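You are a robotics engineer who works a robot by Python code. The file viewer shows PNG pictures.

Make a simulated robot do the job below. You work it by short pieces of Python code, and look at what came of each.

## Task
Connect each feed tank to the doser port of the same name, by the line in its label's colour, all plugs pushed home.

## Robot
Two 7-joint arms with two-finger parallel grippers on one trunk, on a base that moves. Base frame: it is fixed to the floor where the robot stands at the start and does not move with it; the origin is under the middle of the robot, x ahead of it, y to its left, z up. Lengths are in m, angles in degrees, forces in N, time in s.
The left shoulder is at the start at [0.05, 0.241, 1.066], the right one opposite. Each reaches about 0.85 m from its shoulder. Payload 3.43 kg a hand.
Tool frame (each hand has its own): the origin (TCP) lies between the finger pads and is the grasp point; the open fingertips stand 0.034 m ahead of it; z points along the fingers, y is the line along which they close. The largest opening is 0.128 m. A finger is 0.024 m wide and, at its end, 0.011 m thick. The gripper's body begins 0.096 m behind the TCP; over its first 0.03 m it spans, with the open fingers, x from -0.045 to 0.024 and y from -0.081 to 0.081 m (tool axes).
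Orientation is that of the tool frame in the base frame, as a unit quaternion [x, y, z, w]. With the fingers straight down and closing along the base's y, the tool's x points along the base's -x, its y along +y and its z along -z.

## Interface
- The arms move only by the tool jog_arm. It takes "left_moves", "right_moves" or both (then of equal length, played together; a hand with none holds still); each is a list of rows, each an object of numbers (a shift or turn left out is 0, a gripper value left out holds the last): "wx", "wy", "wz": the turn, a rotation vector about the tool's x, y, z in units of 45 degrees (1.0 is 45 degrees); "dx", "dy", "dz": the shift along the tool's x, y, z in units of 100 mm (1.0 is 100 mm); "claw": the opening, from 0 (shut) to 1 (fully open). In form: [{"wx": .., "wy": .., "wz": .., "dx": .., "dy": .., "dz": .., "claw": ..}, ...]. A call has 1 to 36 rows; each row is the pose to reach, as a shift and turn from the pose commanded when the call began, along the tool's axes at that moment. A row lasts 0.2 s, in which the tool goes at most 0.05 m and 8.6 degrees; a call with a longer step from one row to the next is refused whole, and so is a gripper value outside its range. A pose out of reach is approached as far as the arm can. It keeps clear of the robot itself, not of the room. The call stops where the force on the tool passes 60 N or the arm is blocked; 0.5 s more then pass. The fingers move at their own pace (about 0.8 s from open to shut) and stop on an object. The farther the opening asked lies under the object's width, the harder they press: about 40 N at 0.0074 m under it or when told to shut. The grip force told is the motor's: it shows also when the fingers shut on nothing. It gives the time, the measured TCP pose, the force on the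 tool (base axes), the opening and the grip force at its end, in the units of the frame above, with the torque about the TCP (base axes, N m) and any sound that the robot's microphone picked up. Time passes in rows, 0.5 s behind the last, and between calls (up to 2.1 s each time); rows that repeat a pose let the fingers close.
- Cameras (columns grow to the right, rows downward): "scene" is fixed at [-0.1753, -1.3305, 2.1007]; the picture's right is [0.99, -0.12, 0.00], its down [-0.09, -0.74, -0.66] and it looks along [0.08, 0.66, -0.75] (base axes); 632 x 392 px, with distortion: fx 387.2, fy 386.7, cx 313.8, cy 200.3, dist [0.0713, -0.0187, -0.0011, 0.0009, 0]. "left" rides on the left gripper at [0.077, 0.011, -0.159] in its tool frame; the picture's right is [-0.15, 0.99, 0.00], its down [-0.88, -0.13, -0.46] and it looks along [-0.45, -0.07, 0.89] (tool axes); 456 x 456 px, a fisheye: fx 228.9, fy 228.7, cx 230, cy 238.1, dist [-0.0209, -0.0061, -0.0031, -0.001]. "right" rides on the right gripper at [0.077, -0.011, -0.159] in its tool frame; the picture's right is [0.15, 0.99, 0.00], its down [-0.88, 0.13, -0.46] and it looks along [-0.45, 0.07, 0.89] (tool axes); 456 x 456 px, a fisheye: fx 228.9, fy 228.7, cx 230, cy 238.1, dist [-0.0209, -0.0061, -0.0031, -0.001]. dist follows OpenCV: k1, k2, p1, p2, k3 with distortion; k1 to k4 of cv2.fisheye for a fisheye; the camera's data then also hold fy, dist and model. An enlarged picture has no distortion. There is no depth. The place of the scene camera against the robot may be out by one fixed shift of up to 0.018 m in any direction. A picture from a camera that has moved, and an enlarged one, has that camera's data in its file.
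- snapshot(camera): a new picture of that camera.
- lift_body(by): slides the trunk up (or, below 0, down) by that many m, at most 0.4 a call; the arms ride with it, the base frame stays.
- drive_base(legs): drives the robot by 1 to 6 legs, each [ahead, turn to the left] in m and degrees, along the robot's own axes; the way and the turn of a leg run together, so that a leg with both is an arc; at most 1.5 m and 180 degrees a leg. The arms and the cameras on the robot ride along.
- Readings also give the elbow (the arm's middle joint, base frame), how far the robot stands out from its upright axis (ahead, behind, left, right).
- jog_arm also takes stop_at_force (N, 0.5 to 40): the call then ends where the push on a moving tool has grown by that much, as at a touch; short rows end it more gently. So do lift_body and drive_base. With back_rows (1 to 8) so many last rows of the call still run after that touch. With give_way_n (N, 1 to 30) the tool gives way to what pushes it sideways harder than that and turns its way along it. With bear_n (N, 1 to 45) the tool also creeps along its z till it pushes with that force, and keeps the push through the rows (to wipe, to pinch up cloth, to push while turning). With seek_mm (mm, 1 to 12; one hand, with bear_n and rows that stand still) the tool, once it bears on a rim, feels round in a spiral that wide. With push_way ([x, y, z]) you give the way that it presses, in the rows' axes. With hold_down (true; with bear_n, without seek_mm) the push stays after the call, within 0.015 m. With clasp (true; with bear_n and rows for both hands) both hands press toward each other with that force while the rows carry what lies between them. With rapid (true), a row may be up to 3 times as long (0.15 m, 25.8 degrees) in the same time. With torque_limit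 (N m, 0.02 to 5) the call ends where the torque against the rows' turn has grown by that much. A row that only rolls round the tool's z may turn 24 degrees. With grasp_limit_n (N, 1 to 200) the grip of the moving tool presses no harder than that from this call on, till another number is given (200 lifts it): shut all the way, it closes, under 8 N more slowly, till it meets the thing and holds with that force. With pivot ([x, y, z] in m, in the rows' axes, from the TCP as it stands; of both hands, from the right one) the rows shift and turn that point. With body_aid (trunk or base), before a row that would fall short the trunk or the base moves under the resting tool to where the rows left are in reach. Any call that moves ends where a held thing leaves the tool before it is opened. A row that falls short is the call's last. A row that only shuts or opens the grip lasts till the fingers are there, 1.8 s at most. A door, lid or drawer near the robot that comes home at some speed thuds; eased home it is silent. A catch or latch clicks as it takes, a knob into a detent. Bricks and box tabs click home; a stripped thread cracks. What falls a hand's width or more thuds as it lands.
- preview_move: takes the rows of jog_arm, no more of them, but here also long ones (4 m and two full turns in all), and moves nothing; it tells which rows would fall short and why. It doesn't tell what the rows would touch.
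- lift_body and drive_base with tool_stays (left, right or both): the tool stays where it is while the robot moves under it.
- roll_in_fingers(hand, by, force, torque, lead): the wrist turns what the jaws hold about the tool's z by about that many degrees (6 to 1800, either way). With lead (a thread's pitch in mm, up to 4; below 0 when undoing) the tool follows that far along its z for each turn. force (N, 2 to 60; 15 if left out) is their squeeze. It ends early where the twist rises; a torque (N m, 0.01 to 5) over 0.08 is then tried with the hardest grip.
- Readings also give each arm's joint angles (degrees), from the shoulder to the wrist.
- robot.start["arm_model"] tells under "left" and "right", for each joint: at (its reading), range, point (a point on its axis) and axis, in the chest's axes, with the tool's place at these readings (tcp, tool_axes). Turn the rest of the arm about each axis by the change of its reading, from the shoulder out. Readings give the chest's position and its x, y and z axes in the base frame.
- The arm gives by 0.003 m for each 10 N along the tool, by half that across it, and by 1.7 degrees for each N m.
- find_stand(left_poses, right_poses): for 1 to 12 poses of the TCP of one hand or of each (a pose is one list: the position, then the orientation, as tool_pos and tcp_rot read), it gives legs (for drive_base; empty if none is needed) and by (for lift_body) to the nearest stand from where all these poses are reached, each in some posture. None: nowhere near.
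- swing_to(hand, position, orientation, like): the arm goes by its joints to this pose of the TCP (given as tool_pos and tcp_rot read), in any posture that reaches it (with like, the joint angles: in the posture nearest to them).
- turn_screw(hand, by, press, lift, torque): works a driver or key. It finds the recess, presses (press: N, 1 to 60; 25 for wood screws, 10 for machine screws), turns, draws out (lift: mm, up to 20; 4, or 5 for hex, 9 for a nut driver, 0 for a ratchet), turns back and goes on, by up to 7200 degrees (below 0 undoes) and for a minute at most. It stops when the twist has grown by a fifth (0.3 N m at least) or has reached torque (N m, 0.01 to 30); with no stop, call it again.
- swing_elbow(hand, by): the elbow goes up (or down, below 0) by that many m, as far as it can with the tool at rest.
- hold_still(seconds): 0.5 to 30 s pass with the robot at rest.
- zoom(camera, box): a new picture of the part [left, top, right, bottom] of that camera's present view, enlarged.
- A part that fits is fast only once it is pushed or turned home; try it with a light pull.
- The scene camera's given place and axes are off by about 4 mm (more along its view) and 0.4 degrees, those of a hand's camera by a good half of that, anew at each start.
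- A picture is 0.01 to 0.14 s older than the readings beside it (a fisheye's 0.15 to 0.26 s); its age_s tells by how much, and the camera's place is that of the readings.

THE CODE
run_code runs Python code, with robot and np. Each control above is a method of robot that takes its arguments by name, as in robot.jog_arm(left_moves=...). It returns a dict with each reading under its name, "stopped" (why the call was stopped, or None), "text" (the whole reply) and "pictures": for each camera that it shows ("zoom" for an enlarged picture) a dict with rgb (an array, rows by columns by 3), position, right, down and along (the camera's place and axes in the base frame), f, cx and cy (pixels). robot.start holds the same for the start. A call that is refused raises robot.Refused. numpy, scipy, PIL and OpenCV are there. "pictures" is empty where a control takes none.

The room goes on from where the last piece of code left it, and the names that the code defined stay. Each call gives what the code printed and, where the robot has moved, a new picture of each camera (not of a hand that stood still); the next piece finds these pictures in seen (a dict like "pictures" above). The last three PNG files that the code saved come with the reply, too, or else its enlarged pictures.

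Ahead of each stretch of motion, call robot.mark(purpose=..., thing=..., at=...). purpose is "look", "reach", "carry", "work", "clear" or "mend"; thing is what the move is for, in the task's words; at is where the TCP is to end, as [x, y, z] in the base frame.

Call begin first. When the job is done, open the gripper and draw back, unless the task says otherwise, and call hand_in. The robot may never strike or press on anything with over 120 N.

Request:
begin()

```text
The code runs in /workdir/runs/start0.
t: 0.0
left_tool_pos: [0.3701, 0.0476, 1.2361]
left_tcp_rot: [-0.001, 1.0, 0.0, -0.001]
left_force: [-0.9, 0.0, 0.7]
left_moment: [-0.01, 0.0, 0.02]
left_grip_width: 0.1281
left_gripper_force: 0.1
left_joint angles: [149.3, 7.0, -104.9, 58.1, -35.1, 115.2, -123.9]
left_elbow: [0.2125, 0.2608, 1.3296]
right_tool_pos: [0.3614, -0.2509, 1.2141]
right_tcp_rot: [0.001, 1.0, 0.0, 0.0]
right_force: [-0.3, 0.4, -0.3]
right_moment: [0.0, -0.01, -0.04]
right_grip_width: 0.1281
right_gripper_force: 0.1
right_joint angles: [-15.5, 146.7, 50.5, 79.4, 144.0, -112.4, 35.4]
right_elbow: [0.1338, -0.3979, 1.3208]
trunk travel left (down, up): [-0.237, 0.164]
robot x, y, heading: [0.0012, -0.0001, 0.1]
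stands out: [0.417, 0.28, 0.33, 0.473]
chest position: [0.0003, -0.0001, 1.0662]
chest axes: [[1.0, 0.0, 0.0], [0.0, 1.0, 0.0], [0.0, 0.0, 1.0]]
at 0 s; pictures: scene, right, left
```

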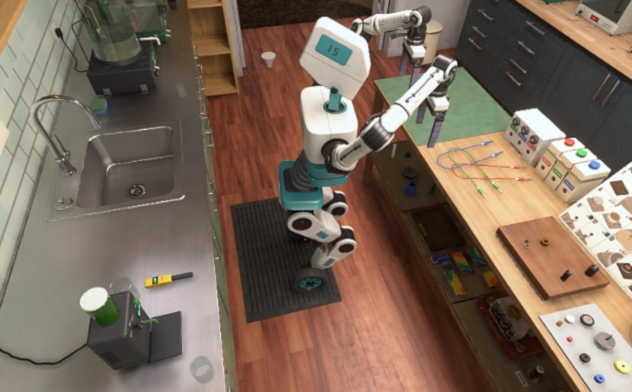

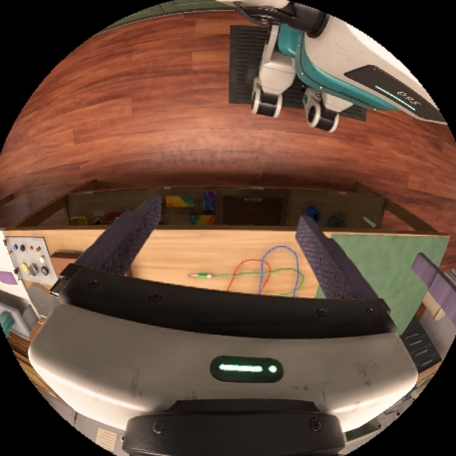

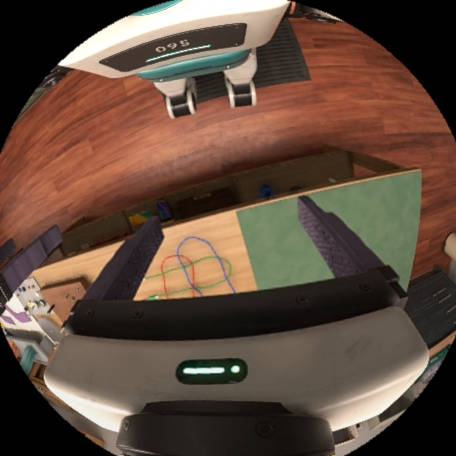

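```python
from PIL import Image
import json
print({k:v for k,v in robot.start.items() if k not in('pictures','text')})
def save(p,name): Image.fromarray(p['rgb']).save(name)
z=robot.zoom(camera='scene',box=[420,90,632,230]); save(z['pictures']['zoom'],'a.png'); print(z['text']); print({k:v for k,v in z['pictures']['zoom'].items() if k!='rgb'}, z['pictures']['zoom']['rgb'].shape)
z=robot.zoom(camera='scene',box=[495,100,575,175]); save(z['pictures']['zoom'],'b.png')
z=robot.zoom(camera='scene',box=[530,130,615,210]); save(z['pictures']['zoom'],'c.png')
```

```text
{'stopped': None, 't': 0.0, 'left_tool_pos': [0.3701, 0.0476, 1.2361], 'left_tcp_rot': [-0.001, 1.0, 0.0, -0.001], 'left_force': [-0.9, 0.0, 0.7], 'left_moment': [-0.01, 0.0, 0.02], 'left_grip_width': 0.1281, 'left_gripper_force': 0.1, 'left_joint angles': [149.3, 7.0, -104.9, 58.1, -35.1, 115.2, -123.9], 'left_elbow': [0.2125, 0.2608, 1.3296], 'right_tool_pos': [0.3614, -0.2509, 1.2141], 'right_tcp_rot': [0.001, 1.0, 0.0, 0.0], 'right_force': [-0.3, 0.4, -0.3], 'right_moment': [0.0, -0.01, -0.04], 'right_grip_width': 0.1281, 'right_gripper_force': 0.1, 'right_joint angles': [-15.5, 146.7, 50.5, 79.4, 144.0, -112.4, 35.4], 'right_elbow': [0.1338, -0.3979, 1.3208], 'trunk travel left (down, up)': [-0.237, 0.164], 'robot x, y, heading': [0.0012, -0.0001, 0.1], 'stands out': [0.417, 0.28, 0.33, 0.473], 'chest position': [0.0003, -0.0001, 1.0662], 'chest axes': [[1.0, 0.0, 0.0], [0.0, 1.0, 0.0], [0.0, 0.0, 1.0]], 'arm_model': {'left': {'at': [149.34, 7.02, -104.86, 58.09, -35.07, 115.16, -123.9], 'range': [[-66.0, 170.0], [-23.0, 147.0], [-147.0, 147.0], [2.0, 144.0], [-164.0, 164.0], [-115.0, 115.0], [-172.0, 172.0]], 'point': [[0.05, 0.1767, 0.0], [0.05, 0.2411, 0.0], [0.0971, 0.2525, 0.0794], [0.2125, 0.2599, 0.2641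], [0.2667, 0.2001, 0.3198], [0.3699, 0.0472, 0.4069], [0.37, 0.0471, 0.3519]], 'axis': [[0.0, -1.0, 0.0], [-0.8602, 0.0, 0.51], [-0.5061, -0.1223, -0.8537], [0.8154, 0.2545, -0.5199], [-0.5059, 0.7497, -0.4266], [0.829, 0.5593, -0.0003], [-0.0007, 0.0015, 1.0]], 'slides': [False, False, False, False, False, False, False], 'tcp': [0.3701, 0.0468, 0.1709], 'tool_axes': [[-1.0, -0.0018, -0.0007], [-0.0018, 1.0, -0.0015], [0.0007, -0.0015, -1.0]]}, 'right': {'at': [-15.49, 146.67, 50.54, 79.44, 144.02, -112.44, 35.36], 'range': [[-66.0, 170.0], [-23.0, 147.0], [-147.0, 147.0], [2.0, 144.0], [-164.0, 164.0], [-115.0, 115.0], [-172.0, 172.0]], 'point': [[0.05, -0.1768, 0.0], [0.05, -0.2412, 0.0], [0.0708, -0.2922, 0.0749], [0.1337, -0.3986, 0.2544], [0.2078, -0.3605, 0.3061], [0.3617, -0.2517, 0.3841], [0.3618, -0.2517, 0.3291]], 'axis': [[0.0, -1.0, 0.0], [-0.9637, 0.0, 0.267], [0.2231, -0.5494, 0.8052], [-0.6508, 0.531, 0.5426], [0.7543, 0.5335, 0.3826], [0.5774, -0.8165, 0.0001], [0.0008, 0.0004, -1.0]], 'slides': [False, False, False, False, False, False, False], 'tcp': [0.3619, -0.2516, 0.1481], 'tool_axes': [[-1.0, 0.0016, -0.0008], [0.0016, 1.0, 0.0004], [0.0008, 0.0004, -1.0]]}}}
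2.81 times; it has an f, cx and cy of its own
{'position': array([-0.1753, -1.3305,  2.1007]), 'right': array([ 0.9924, -0.1228,  0.    ]), 'down': array([-0.0918, -0.742 , -0.664 ]), 'along': array([ 0.0815,  0.659 , -0.7477]), 'f': 1086.7, 'cx': -260.9, 'cy': 306.2, 'age_s': 0.117} (389, 632, 3)
at 0 s; pictures: a.png, b.png, c.png
```

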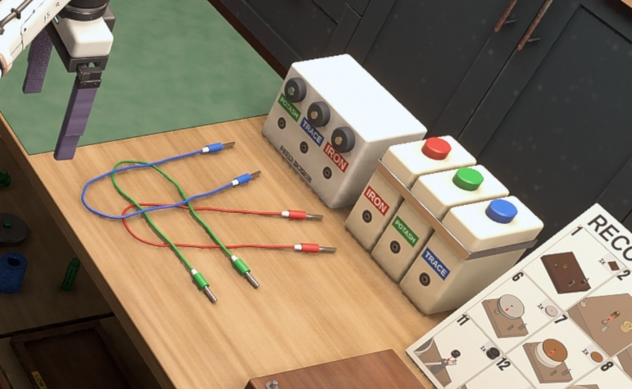

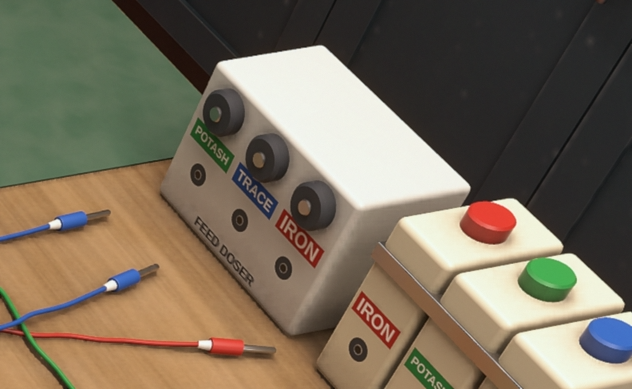

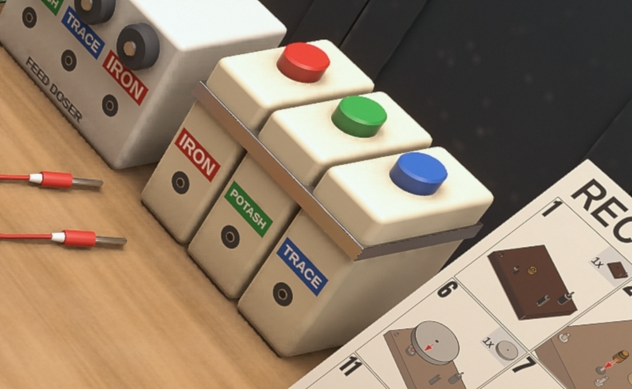

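```python
z=robot.zoom(camera='scene',box=[430,130,540,205]); save(z['pictures']['zoom'],'a.png'); S1=z['pictures']['zoom']
z=robot.zoom(camera='right',box=[180,215,330,315]); save(z['pictures']['zoom'],'b.png'); R1=z['pictures']['zoom']
z=robot.zoom(camera='left',box=[130,200,280,320]); save(z['pictures']['zoom'],'c.png'); L1=z['pictures']['zoom']
for p in (S1,R1,L1): print({k:v for k,v in p.items() if k!='rgb'},p['rgb'].shape)
print({k:v for k,v in robot.start['pictures']['right'].items() if k!='rgb'})
```

```text
{'position': array([-0.1753, -1.3305,  2.1007]), 'right': array([ 0.9924, -0.1228,  0.    ]), 'down': array([-0.0918, -0.742 , -0.664 ]), 'along': array([ 0.0815,  0.659 , -0.7477]), 'f': 2026.1, 'cx': -563.9, 'cy': 364.4, 'age_s': 0.117} (389, 632, 3)
{'position': array([ 0.2857, -0.2634,  1.3729]), 'right': array([-0.1451,  0.9895, -0.0014]), 'down': array([0.8799, 0.1297, 0.4573]), 'along': array([ 0.4527,  0.0652, -0.8893]), 'f': 630.8, 'cx': 145.9, 'cy': 142.9, 'age_s': 0.22} (456, 456, 3)
{'position': array([0.2932, 0.0576, 1.3939]), 'right': array([ 0.1442,  0.9896, -0.001 ]), 'down': array([ 0.8809, -0.1279,  0.4557]), 'along': array([ 0.4508, -0.0665, -0.8901]), 'f': 626.2, 'cx': 309.7, 'cy': 157.5, 'age_s': 0.252} (456, 456, 3)
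{'position': array([ 0.2857, -0.2634,  1.3729]), 'right': array([-0.1451,  0.9895, -0.0014]), 'down': array([0.8799, 0.1297, 0.4573]), 'along': array([ 0.4527,  0.0652, -0.8893]), 'f': 228.9, 'cx': 230.0, 'cy': 238.1, 'fy': 228.7, 'dist': array([-0.0209, -0.0061, -0.0031, -0.001 ]), 'model': 'fisheye', 'age_s': 0.22}
at 0 s; pictures: a.png, b.png, c.png
```

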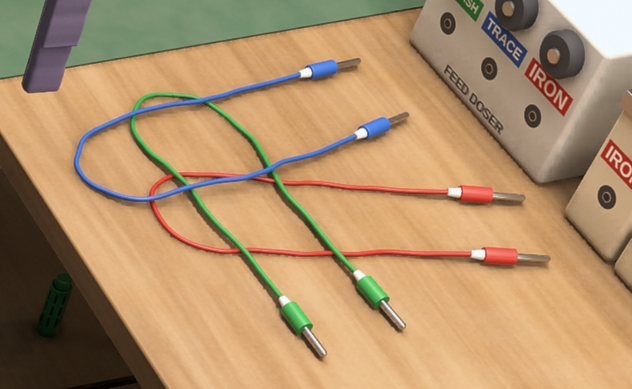

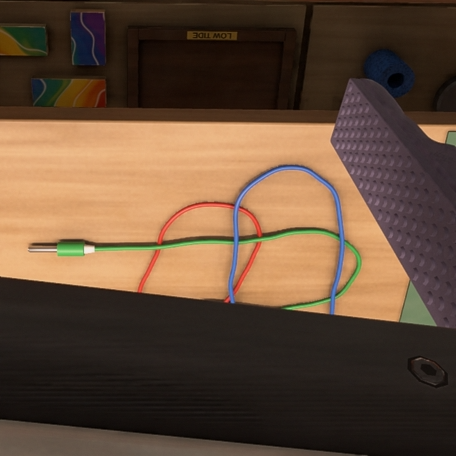

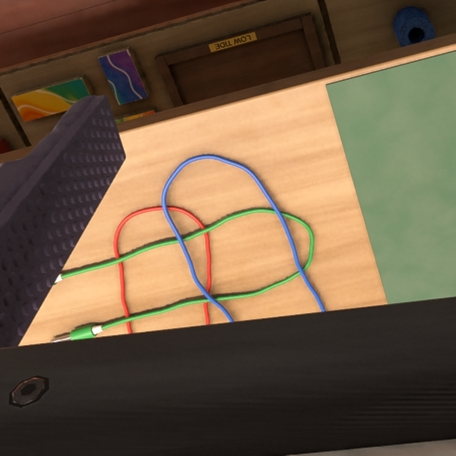

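```python
import cv2
from scipy.spatial.transform import Rotation as Rot
np.set_printoptions(precision=4,suppress=True,linewidth=160)
def ray(p,u,v):
    if 'dist' in p:
        K=np.array([[p['f'],0,p['cx']],[0,p.get('fy',p['f']),p['cy']],[0,0,1.]])
        pt=np.array([[[u,v]]],float)
        if p.get('model')=='fisheye': x,y=cv2.fisheye.undistortPoints(pt,K,np.array(p['dist'],float))[0,0]
        else: x,y=cv2.undistortPoints(pt,K,np.array(p['dist'],float))[0,0]
    else: x,y=(u-p['cx'])/p['f'],(v-p['cy'])/p['f']
    d=x*np.array(p['right'])+y*np.array(p['down'])+np.array(p['along'])
    return np.array(p['position'],float),d/np.linalg.norm(d)
def proj(p,X):
    X=np.atleast_2d(X)-p['position']
    c=np.stack([X@p['right'],X@p['down'],X@p['along']],1)
    if 'dist' in p:
        K=np.array([[p['f'],0,p['cx']],[0,p.get('fy',p['f']),p['cy']],[0,0,1.]])
        if p.get('model')=='fisheye': return cv2.fisheye.projectPoints(c[None],np.zeros(3),np.zeros(3),K,np.array(p['dist'],float))[0][0]
        return cv2.projectPoints(c,np.zeros(3),np.zeros(3),K,np.array(p['dist'],float))[0][:,0]
    return np.stack([p['cx']+p['f']*c[:,0]/c[:,2],p['cy']+p['f']*c[:,1]/c[:,2]],1)
def tri(*obs):
    A=np.zeros((3,3));b=np.zeros(3);rs=[ray(*o) for o in obs]
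    for o,d in rs:
        M=np.eye(3)-np.outer(d,d);A+=M;b+=M@o
    X=np.linalg.solve(A,b)
    return X,[float(np.linalg.norm(np.cross(X-o,d))) for o,d in rs]
def onz(p,u,v,z):
    o,d=ray(p,u,v);return o+d*(z-o[2])/d[2]
print(tri((S1,296,315),(R1,72,248)))
print(tri((S1,324,357),(R1,28,248)))
print(tri((S1,283,299),(R1,90,249),(L1,57,278)))
print(tri((S1,359,275),(L1,97,329)))
print(tri((S1,206,99),(R1,334,298),(L1,302,272)))
print(tri((S1,133,114),(R1,341,237),(L1,278,211)))
print(tri((S1,190,187),(R1,236,239),(L1,179,237)))
print(tri((S1,246,251),(R1,159,246),(L1,120,259)))
```

```text
(array([ 0.6702, -0.2813,  0.8706]), [0.0029529654811038574, 0.0029529654811035135])
(array([ 0.6784, -0.3246,  0.8662]), [0.0017998475471695942, 0.001799847547169441])
(array([ 0.6647, -0.2636,  0.8713]), [0.004292189296344429, 0.0002202151447965223, 0.004238443638857604])
(array([ 0.7401, -0.2438,  0.8696]), [0.004702228448695638, 0.004702228448695563])
(array([ 0.6963, -0.0085,  0.8667]), [0.005993553625277207, 0.002689955517074593, 0.003636250051472332])
(array([ 0.6203, -0.022 ,  0.8672]), [0.007525362503140076, 0.0023445243449426493, 0.005212140183681385])
(array([ 0.634 , -0.125 ,  0.8715]), [0.007143849701752649, 0.0017500530229640624, 0.005409789346471258])
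(array([ 0.66  , -0.1966,  0.8605]), [0.006882447904013854, 0.0009766138497301752, 0.0060868486971211245])
at 0 s; pictures: none, as the robot has not moved
```

```python
prs=[((S1,283,299),(R1,90,249),(L1,57,278)),((S1,206,99),(R1,334,298),(L1,302,272)),((S1,133,114),(R1,341,237),(L1,278,211)),((S1,190,187),(R1,236,239),(L1,179,237)),((S1,246,251),(R1,159,246),(L1,120,259))]
for s,r,l in prs:
    X,e=tri(r,l); o,d=ray(*s); print(X,np.round(e,4),X-(o+d*((X-o)@d)))
for n,(u,v) in dict(b1=(322,69),b1t=(360,62),b2=(375,128),b2t=(408,115),r1=(476,194),r1t=(525,199),r2=(500,257),r2t=(550,260),g1=(296,315),g1t=(324,357),g2=(372,290),g2t=(404,329),dosL=(411,42),dosR=(537,183),tankL=(566,215)).items(): print(n,onz(S1,u,v,0.868))
z=robot.zoom(camera='scene',box=[495,100,615,210]); S2=z['pictures']['zoom']; 
z=robot.zoom(camera='scene',box=[500,115,550,170]); S3=z['pictures']['zoom']; 
z=robot.zoom(camera='scene',box=[525,145,585,205]); S4=z['pictures']['zoom']; 
def big(p,name,s=2,box=None):
    im=Image.fromarray(p['rgb'])
    if box: im=im.crop(box)
    im.resize((im.width*s,im.height*s),Image.LANCZOS).save(name)
big(S2,'a.png');big(S3,'b.png');big(S4,'c.png')
```

```text
[ 0.6629 -0.2637  0.8701] [0.0021 0.0021] [-0.0052 -0.0002 -0.0037]
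[ 0.6913 -0.009   0.8683] [0.0005 0.0005] [-0.0085  0.0022 -0.0038]
[ 0.6176 -0.0219  0.8645] [0.0015 0.0015] [-0.0093 -0.0004 -0.0064]
[ 0.6304 -0.1249  0.8705] [0.0018 0.0018] [-0.0093  0.0008 -0.0054]
[ 0.6556 -0.1962  0.8608] [0.0026 0.0026] [-0.0093  0.0018 -0.0047]
b1 [0.8262 0.0208 0.868 ]
b1t [0.8657 0.026  0.868 ]
b2 [ 0.8401 -0.0639  0.868 ]
b2t [ 0.8776 -0.0507  0.868 ]
r1 [ 0.8912 -0.1575  0.868 ]
r1t [ 0.9309 -0.1688  0.868 ]
r2 [ 0.8757 -0.2339  0.868 ]
r2t [ 0.9163 -0.2425  0.868 ]
g1 [ 0.6756 -0.2773  0.868 ]
g1t [ 0.6794 -0.325   0.868 ]
g2 [ 0.7506 -0.2576  0.868 ]
g2t [ 0.7578 -0.3034  0.868 ]
dosL [0.926 0.048 0.868]
dosR [ 0.9512 -0.1507  0.868 ]
tankL [ 0.9568 -0.1922  0.868 ]
at 0 s; pictures: a.png, b.png, c.png
```

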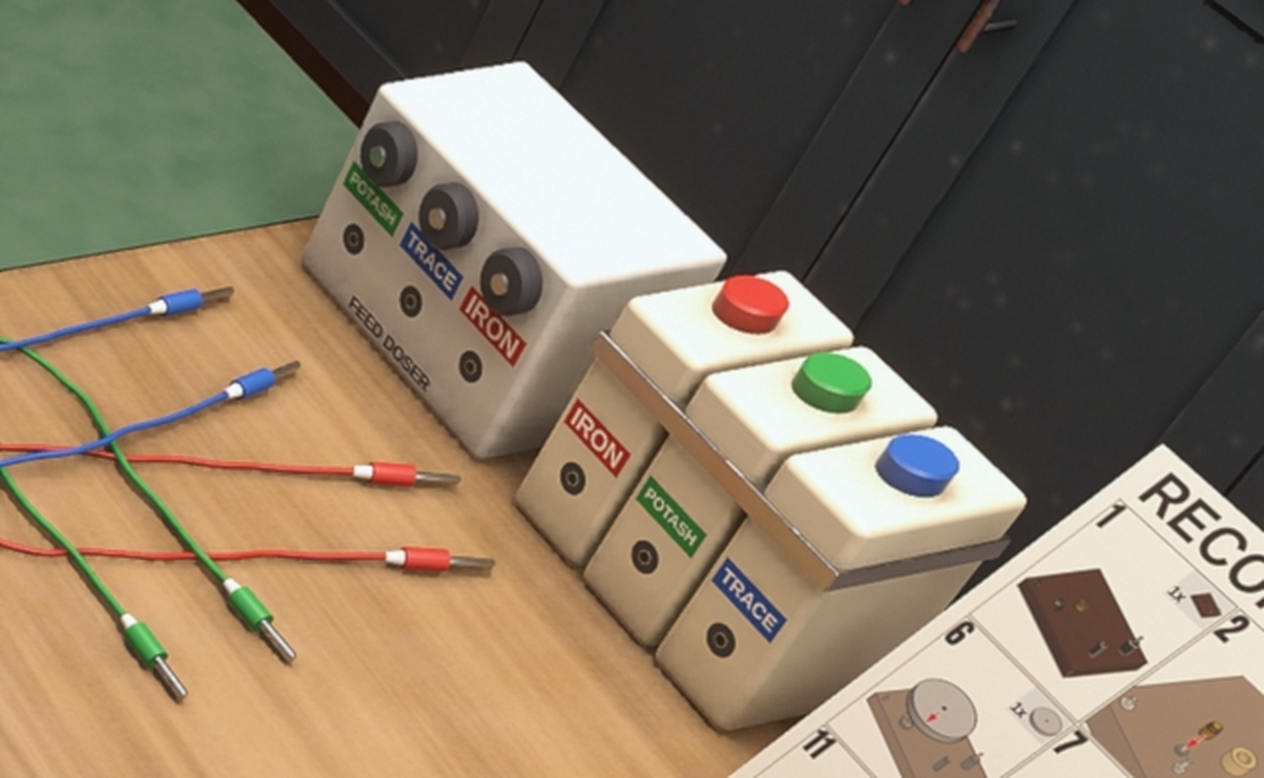

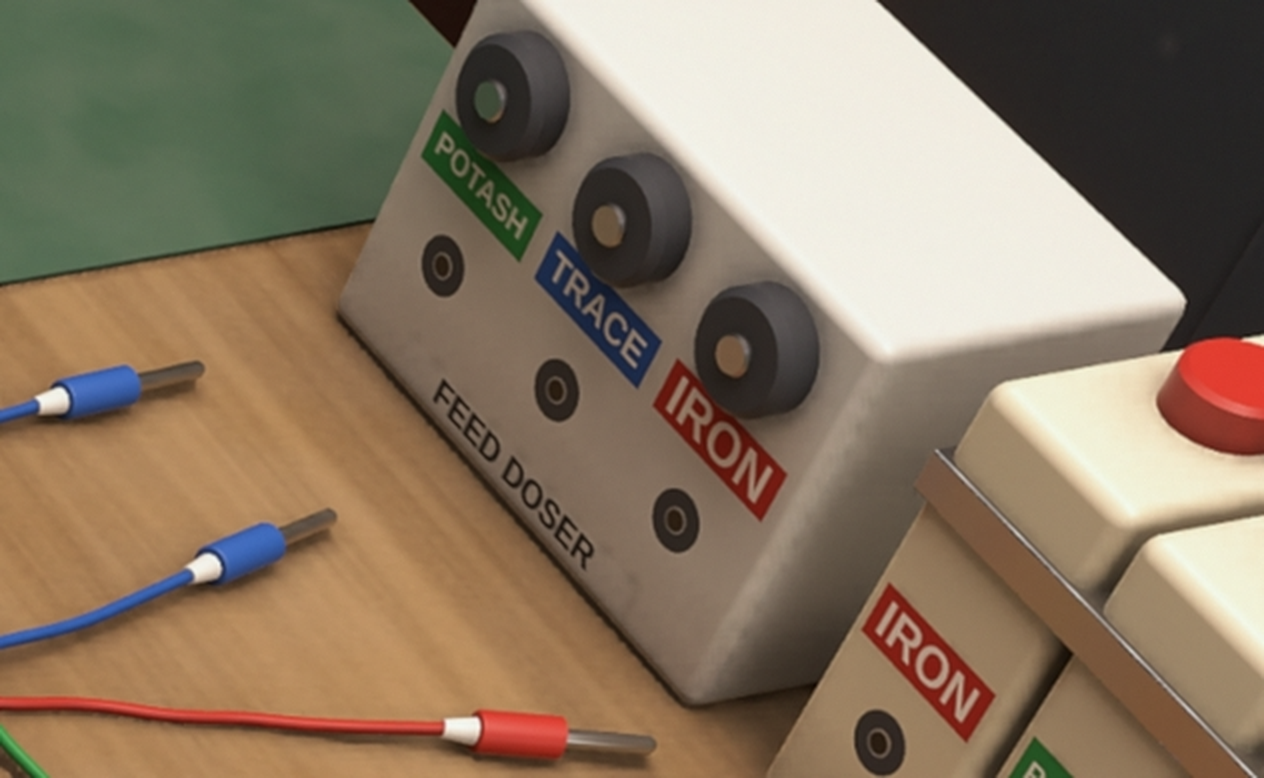

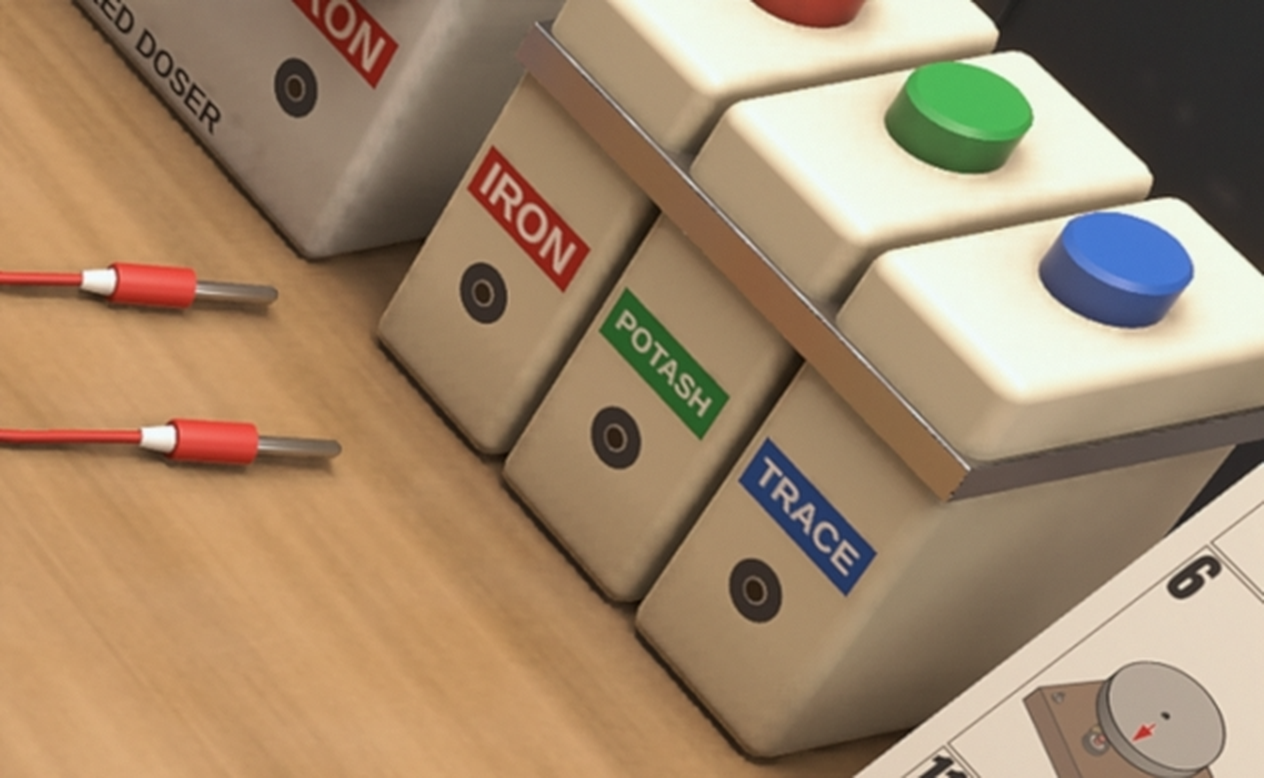

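```python
SH=np.array([-0.009,0.001,-0.005])
def sc(p):
    q=dict(p);q['position']=np.array(p['position'])+SH;return q
ZT=0.862
def onplane(p,u,v,P,n):
    o,d=ray(p,u,v);return o+d*((P-o)@n)/(d@n)
s2,s3,s4=sc(S2),sc(S3),sc(S4)
A=onz(s3,343/2,322/2,ZT);B=onz(s3,682/2,700/2,ZT);print(A,B,np.degrees(np.arctan2(*(B-A)[[0,1]]*[1,-1])))
n=np.cross(B-A,[0,0,1]);n/=np.linalg.norm(n);print(n)
for u,v in [(443,266),(556,390),(675,520),(489,101),(609,226),(733,355),(885,358)]: print(onplane(s3,u/2,v/2,A,n))
A=onz(s4,382/2,343/2,ZT);B=onz(s4,750/2,750/2,ZT);print(A,B,np.degrees(np.arctan2(*(B-A)[[0,1]]*[1,-1])))
n=np.cross(B-A,[0,0,1]);n/=np.linalg.norm(n);print(n)
for u,v in [(484,293),(616,437),(755,590),(950,500),(970,468),(1035,398)]: print(onplane(s4,u/2,v/2,A,n))
P=[onz(s4,u/2,v/2,ZT+0.008) for u,v in [(141,438),(172,440),(257,445),(341,449)]]
print(P,[np.linalg.norm(P[i+1]-P[i]) for i in range(3)])
dist=(P[1]-s4['position'])@s4['along']
print('dia body',43/2/s4['f']*dist,'pin',19/2/s4['f']*dist)
s0=sc(robot.start['pictures']['scene'])
for u,v in [(375,80),(418,148),(500,275),(565,385),(497,230),(551,216),(609,281),(547,298),(560,214)]: print((u,v),onz(s0,u,v,ZT))
s1=sc(S1)
lines=dict(blue=[(301,74),(260,84),(206,99),(165,105),(133,114),(100,127),(82,142),(77,165),(88,183),(115,195),(150,199),(190,187),(240,178),(275,167),(320,153),(357,135)],
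green=[(283,299),(246,251),(215,220),(190,187),(160,160),(137,135),(133,114),(145,96),(175,94),(206,99),(240,128),(265,160),(285,195),(320,235),(359,275)],
red=[(448,192),(380,189),(320,184),(275,180),(230,175),(190,174),(160,182),(152,203),(170,232),(205,248),(246,251),(330,253),(400,251),(472,255)])
LP={}
for k,v in lines.items():
    LP[k]=np.array([onz(s1,*x,ZT+0.003) for x in v]);print(k,np.linalg.norm(np.diff(LP[k],axis=0),axis=1).sum())
z=robot.zoom(camera='scene',box=[340,60,632,392]); big(z['pictures']['zoom'],'a.png')
z=robot.zoom(camera='scene',box=[390,20,470,160]); big(z['pictures']['zoom'],'b.png')
z=robot.zoom(camera='scene',box=[260,140,460,320]); big(z['pictures']['zoom'],'c.png')
```

```text
[0.9172 0.0476 0.862 ] [ 0.9423 -0.1467  0.862 ] 7.344102754055946
[-0.9918 -0.1278  0.    ]
[0.921  0.0183 0.9095]
[ 0.9293 -0.0465  0.909 ]
[ 0.9377 -0.1116  0.9086]
[0.9194 0.0304 0.9687]
[ 0.928  -0.0361  0.9685]
[ 0.9364 -0.1016  0.9685]
[ 0.9428 -0.1509  1.0073]
[ 0.9479 -0.1928  0.862 ] [ 0.9735 -0.3836  0.862 ] 7.625532857624451
[-0.9912 -0.1327  0.    ]
[ 0.9512 -0.2169  0.9081]
[ 0.9604 -0.2856  0.9075]
[ 0.9696 -0.3544  0.9065]
[ 0.9742 -0.389   0.9825]
[ 0.9741 -0.3883  0.9956]
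[ 0.9746 -0.3919  1.0286]
[array([ 0.8378, -0.2335,  0.87  ]), array([ 0.8477, -0.2356,  0.87  ]), array([ 0.875 , -0.2414,  0.87  ]), array([ 0.902 , -0.2466,  0.87  ])] [np.float64(0.01013653508204725), np.float64(0.027816048413022196), np.float64(0.02756641400531662)]
dia body 0.014443199522468116 pin 0.006381878858764981
(375, 80) [0.4179 0.6432 0.862 ]
(418, 148) [0.4881 0.0301 0.862 ]
(500, 275) [ 0.5678 -0.6802  0.862 ]
(565, 385) [ 0.5879 -1.0489  0.862 ]
(497, 230) [ 0.6453 -0.4862  0.862 ]
(551, 216) [ 0.885  -0.4438  0.862 ]
(609, 281) [ 0.9247 -0.7436  0.862 ]
(547, 298) [ 0.6832 -0.7827  0.862 ]
(560, 214) [ 0.925  -0.4381  0.862 ]
blue 0.5807970603581222
green 0.5711953667500141
red 0.5778460811358045
at 0 s; pictures: a.png, b.png, c.png
```

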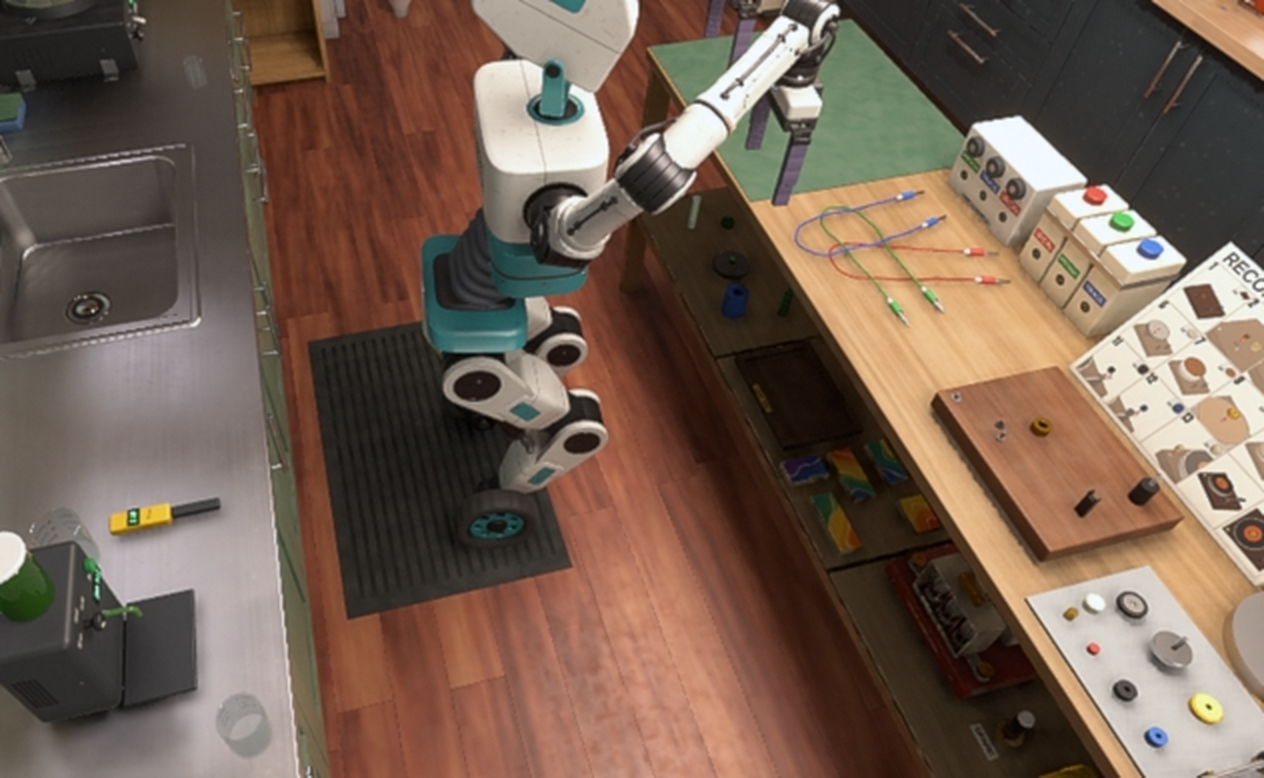

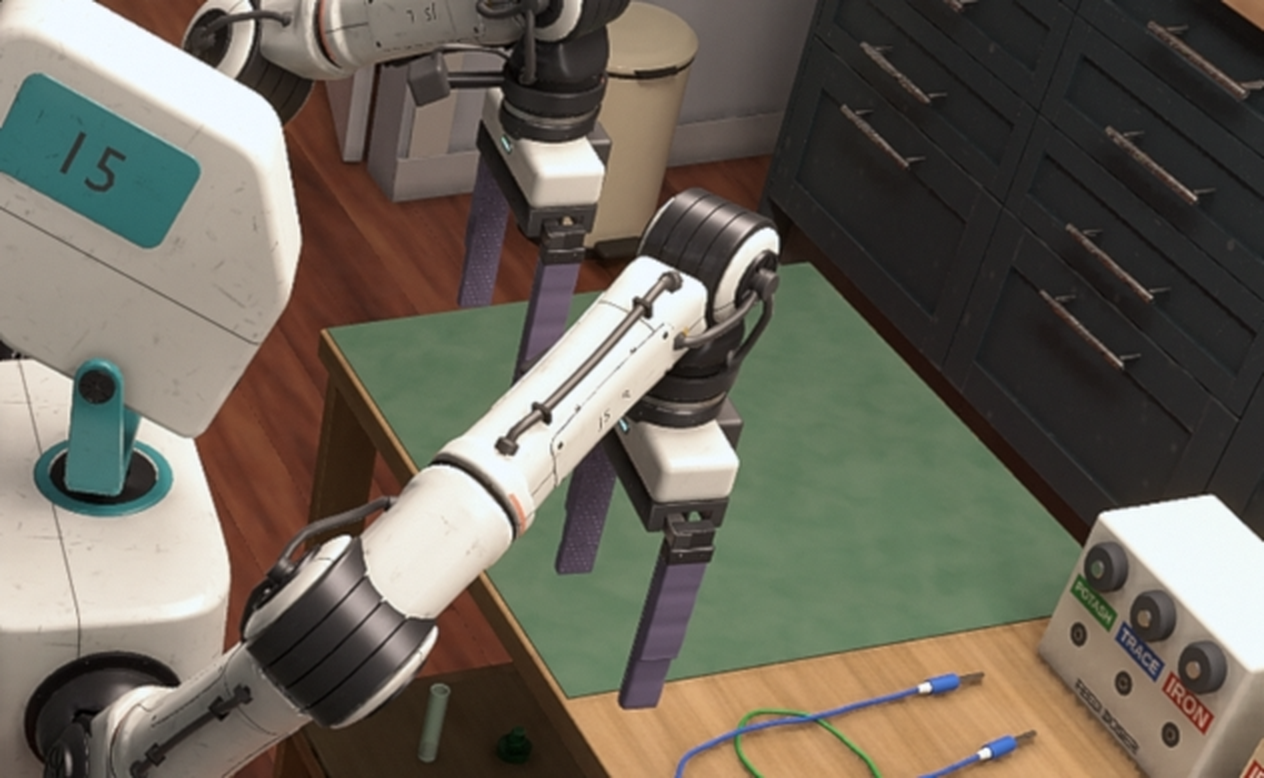

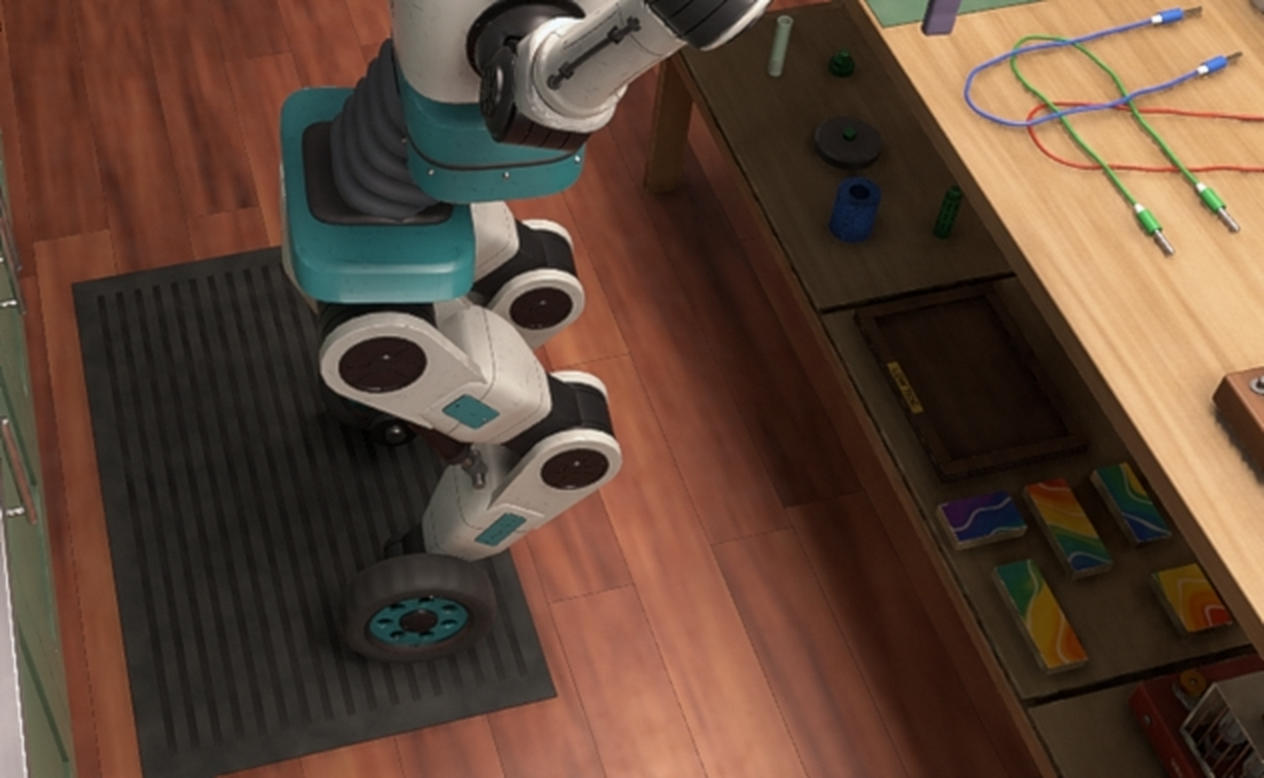

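```python
R0=robot.start['pictures']['right'];L0=robot.start['pictures']['left']
print(tri((R0,267,116),(L0,182,116)),tri((R0,322,131),(L0,243,107)))
def ori(psi,th):
    p,t=np.radians([psi,th]);a=np.array([np.cos(p),np.sin(p),0]);y=np.array([-np.sin(p),np.cos(p),0]);z=np.sin(t)*a-np.cos(t)*np.array([0,0,1.])
    return Rot.from_matrix(np.stack([np.cross(y,z),y,z],1))
def pose_tip(P,psi,th,off=0.034):
    R=ori(psi,th);return np.array(P)-R.apply([0,0,off]),R
TH=28
tips=[([0.817,0.02,0.869],7.5),([0.831,-0.063,0.869],19),([0.667,-0.277,0.869],-85),([0.741,-0.257,0.869],-81),([0.882,-0.157,0.869],-16),([0.906,0.016,0.909],7.5),([0.955,-0.356,0.908],7.5),([0.923,-0.114,0.908],7.5)]
poses=[]
for P,psi in tips:
    p,R=pose_tip(P,psi,TH);poses.append([float(x) for x in list(p)+list(R.as_quat())])
print(robot.find_stand(right_poses=poses))
z=robot.zoom(camera='right',box=[200,20,400,240]); big(z['pictures']['zoom'],'a.png');Rk=z['pictures']['zoom']
z=robot.zoom(camera='left',box=[120,20,340,240]); big(z['pictures']['zoom'],'b.png');Lk=z['pictures']['zoom']
z=robot.zoom(camera='right',box=[60,160,400,320]); big(z['pictures']['zoom'],'c.png');Rf=z['pictures']['zoom']
```

```text
(array([ 0.1986, -0.1279,  0.4319]), [0.0031127152138005834, 0.0031127152138005197]) (array([0.2015, 0.1247, 0.4069]), [0.0038344001785034394, 0.0038344001785034594])
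{'stopped': None, 'text': 'legs: [[0.0, -33.7], [0.2704, 0.0], [0.0, 63.7]]\nby: 0.0', 'legs': [[0.0, -33.7], [0.2704, 0.0], [0.0, 63.7]], 'by': 0.0, 'pictures': {}}
at 0 s; pictures: scene, a.png, b.png, c.png
```

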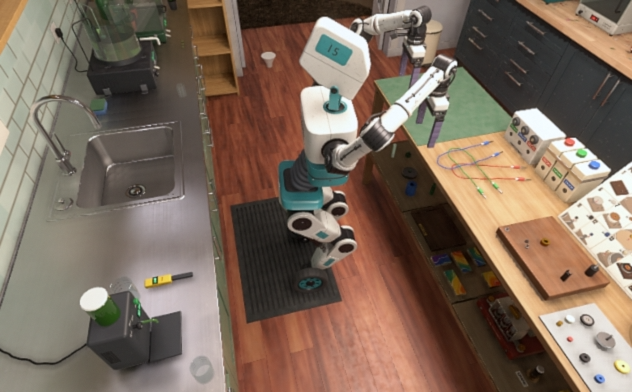

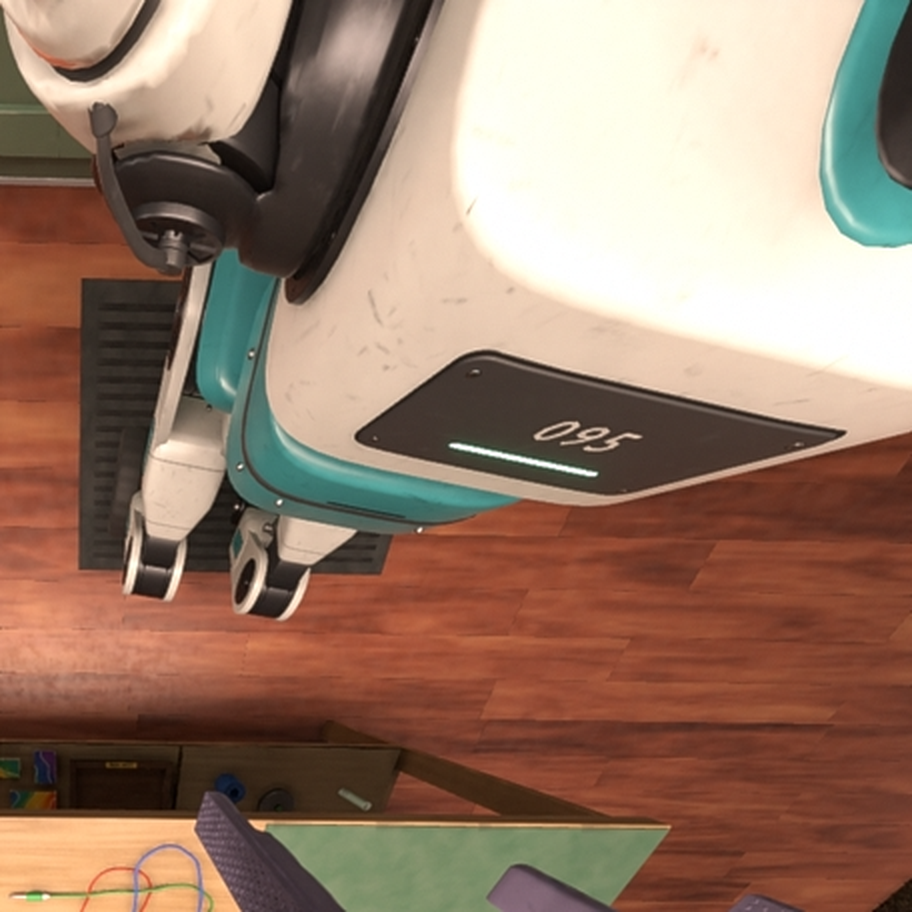

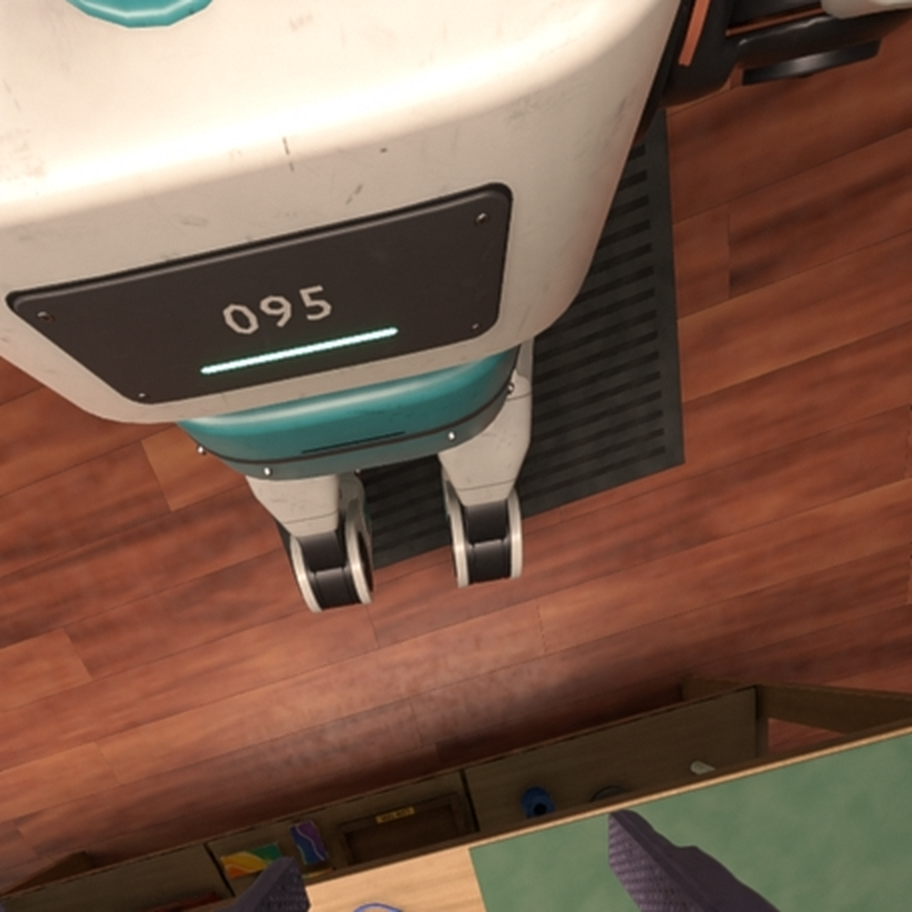

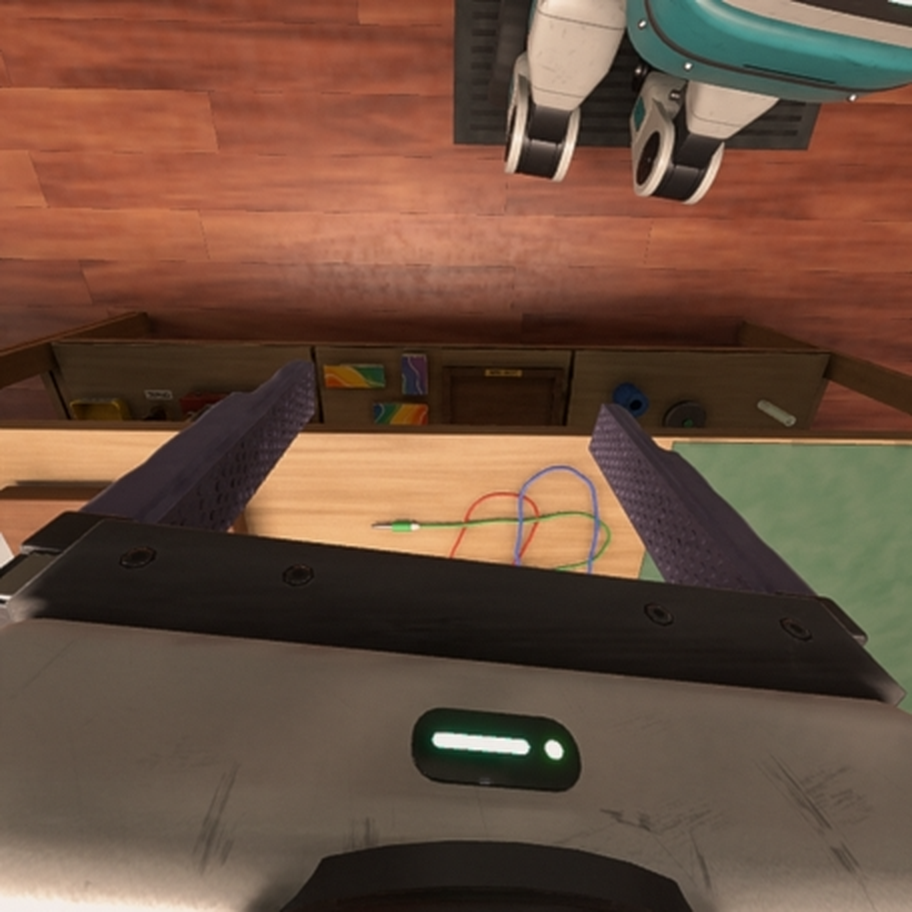

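```python
from scipy.optimize import least_squares
AM=robot.start['arm_model']
def fk(side,q,base=(0,0,0),zc=1.0662):
    m=AM[side];R=np.eye(3);t=np.zeros(3);pts=[]
    for i in range(7):
        p=np.array(m['point'][i]);pts.append(R@p+t)
        Ri=Rot.from_rotvec(np.array(m['axis'][i])*np.radians(q[i]-m['at'][i])).as_matrix()
        t=t+R@(p-Ri@p);R=R@Ri
    B=Rot.from_euler('z',base[2],degrees=True).as_matrix();o=np.array([base[0],base[1],zc])
    return B@(R@np.array(m['tcp'])+t)+o,Rot.from_matrix(B@R@np.array(m['tool_axes']).T),np.array(pts)@B.T+o
def ik(side,p,R,q0,base,zc=1.0662,w=2e-5):
    rg=np.array(AM[side]['range']);q0=np.clip(q0,rg[:,0]+.01,rg[:,1]-.01)
    def f(q):
        a,b,_=fk(side,q,base,zc);return np.r_[a-p,0.2*(b*R.inv()).as_rotvec(),w*(q-q0)]
    r=least_squares(f,q0,bounds=(rg[:,0],rg[:,1]));return r.x,np.linalg.norm(r.fun[:6])
from scipy.spatial.transform import Slerp
def follow(side,q,p1,R1,base,zc=1.0662,n=8):
    p0,R0_,_=fk(side,q,base,zc);sl=Slerp([0,1],Rot.concatenate([R0_,R1]));e=0
    for s in np.linspace(0,1,n+1)[1:]:
        q,ee=ik(side,p0+(p1-p0)*s,sl(s),q,base,zc);e=max(e,ee)
    return q,e,ee
print(tri((Rk,373/2,438/2),(Lk,43/2,317/2)),tri((Rk,474/2,373/2),(Lk,43/2,317/2)),tri((Rk,373/2,438/2),(Lk,142/2,396/2)),tri((Rk,279/2,502/2),(Lk,268/2,471/2)),tri((Rk,419/2,530/2),(Lk,451/2,436/2)))
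print(onz(Rf,670/2,442/2,ZT),onz(Rf,350/2,435/2,ZT))
for base in [(0.24,0.016,7.5),(0.25,0.02,10)]:
    q=np.array(AM['right']['at']);print(base)
    for P,psi in [tips[i] for i in (0,1,6,3,5,2,4,7)]:
        p,R=pose_tip(P,psi,30);q,e,ee=follow('right',q,p,R,base);print(P,q.round(0),round(e,4),round(ee,4),fk('right',q,base)[2][3])
```

```text
(array([ 0.1476, -0.1073,  1.0712]), [0.014784112355595796, 0.014784112355595836]) (array([ 0.1482, -0.0917,  1.105 ]), [8.913528189531523e-05, 8.913528189525785e-05]) (array([ 0.1473, -0.092 ,  1.0321]), [0.00032188023600458727, 0.0003218802360047161]) (array([ 0.1375, -0.0783,  0.8614]), [0.0007965255862673154, 0.0007965255862672671]) (array([0.1386, 0.076 , 0.8633]), [0.0010260873052468041, 0.0010260873052467627])
[0.4956 0.0387 0.862 ] [ 0.5444 -0.3592  0.862 ]
(0.24, 0.016, 7.5)
[0.817, 0.02, 0.869] [-66. 147.  68. 108.  76. -60.  79.] 0.039 0.039 [ 0.5887 -0.336   1.1691]
[0.831, -0.063, 0.869] [-65. 140.  65. 106.  80. -59.  58.] 0.0 0.0 [ 0.5727 -0.3711  1.1626]
[0.955, -0.356, 0.908] [-66. 124.  64.  67.  99. -61.  10.] 0.0 0.0 [ 0.5276 -0.4381  1.1353]
[0.741, -0.257, 0.869] [-61. 140.  59. 103.  92. -99. 144.] 0.0 0.0 [ 0.5664 -0.3713  1.1774]
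[0.906, 0.016, 0.909] [-66. 147.  69.  94.  82. -55.  64.] 0.0566 0.0566 [ 0.5887 -0.3359  1.1695]
[0.667, -0.277, 0.869] [ -55.  133.   55.  119.   95. -100.  155.] 0.0 0.0 [ 0.5364 -0.4062  1.1853]
[0.882, -0.157, 0.869] [-64. 143.  60.  95.  79. -69.  83.] 0.0 0.0 [ 0.5785 -0.3557  1.1704]
[0.923, -0.114, 0.908] [-65. 144.  66.  84.  88. -62.  49.] 0.0 0.0 [ 0.583  -0.3489  1.1682]
(0.25, 0.02, 10)
[0.817, 0.02, 0.869] [-66. 147.  68. 110.  76. -65.  83.] 0.0218 0.0218 [ 0.6137 -0.3164  1.1693]
[0.831, -0.063, 0.869] [-65. 134.  66. 111.  78. -62.  60.] 0.0 0.0 [ 0.5853 -0.3782  1.1567]
[0.955, -0.356, 0.908] [-65. 117.  66.  73.  95. -63.  12.] 0.0 0.0 [ 0.5302 -0.4479  1.1261]
[0.741, -0.257, 0.869] [ -63.  133.   63.  108.   89. -103.  146.] 0.0 0.0 [ 0.5802 -0.3838  1.1597]
[0.906, 0.016, 0.909] [-66. 147.  70.  94.  82. -61.  66.] 0.036 0.036 [ 0.6136 -0.3163  1.1697]
[0.667, -0.277, 0.869] [ -54.  127.   56.  124.   94. -103.  157.] 0.0 0.0 [ 0.5479 -0.4144  1.1735]
[0.882, -0.157, 0.869] [-63. 138.  60. 100.  77. -71.  85.] 0.0 0.0 [ 0.5901 -0.3646  1.1674]
[0.923, -0.114, 0.908] [-64. 139.  65.  90.  86. -64.  52.] 0.0 0.0 [ 0.5937 -0.3587  1.1673]
at 0 s; pictures: none, as the robot has not moved
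```

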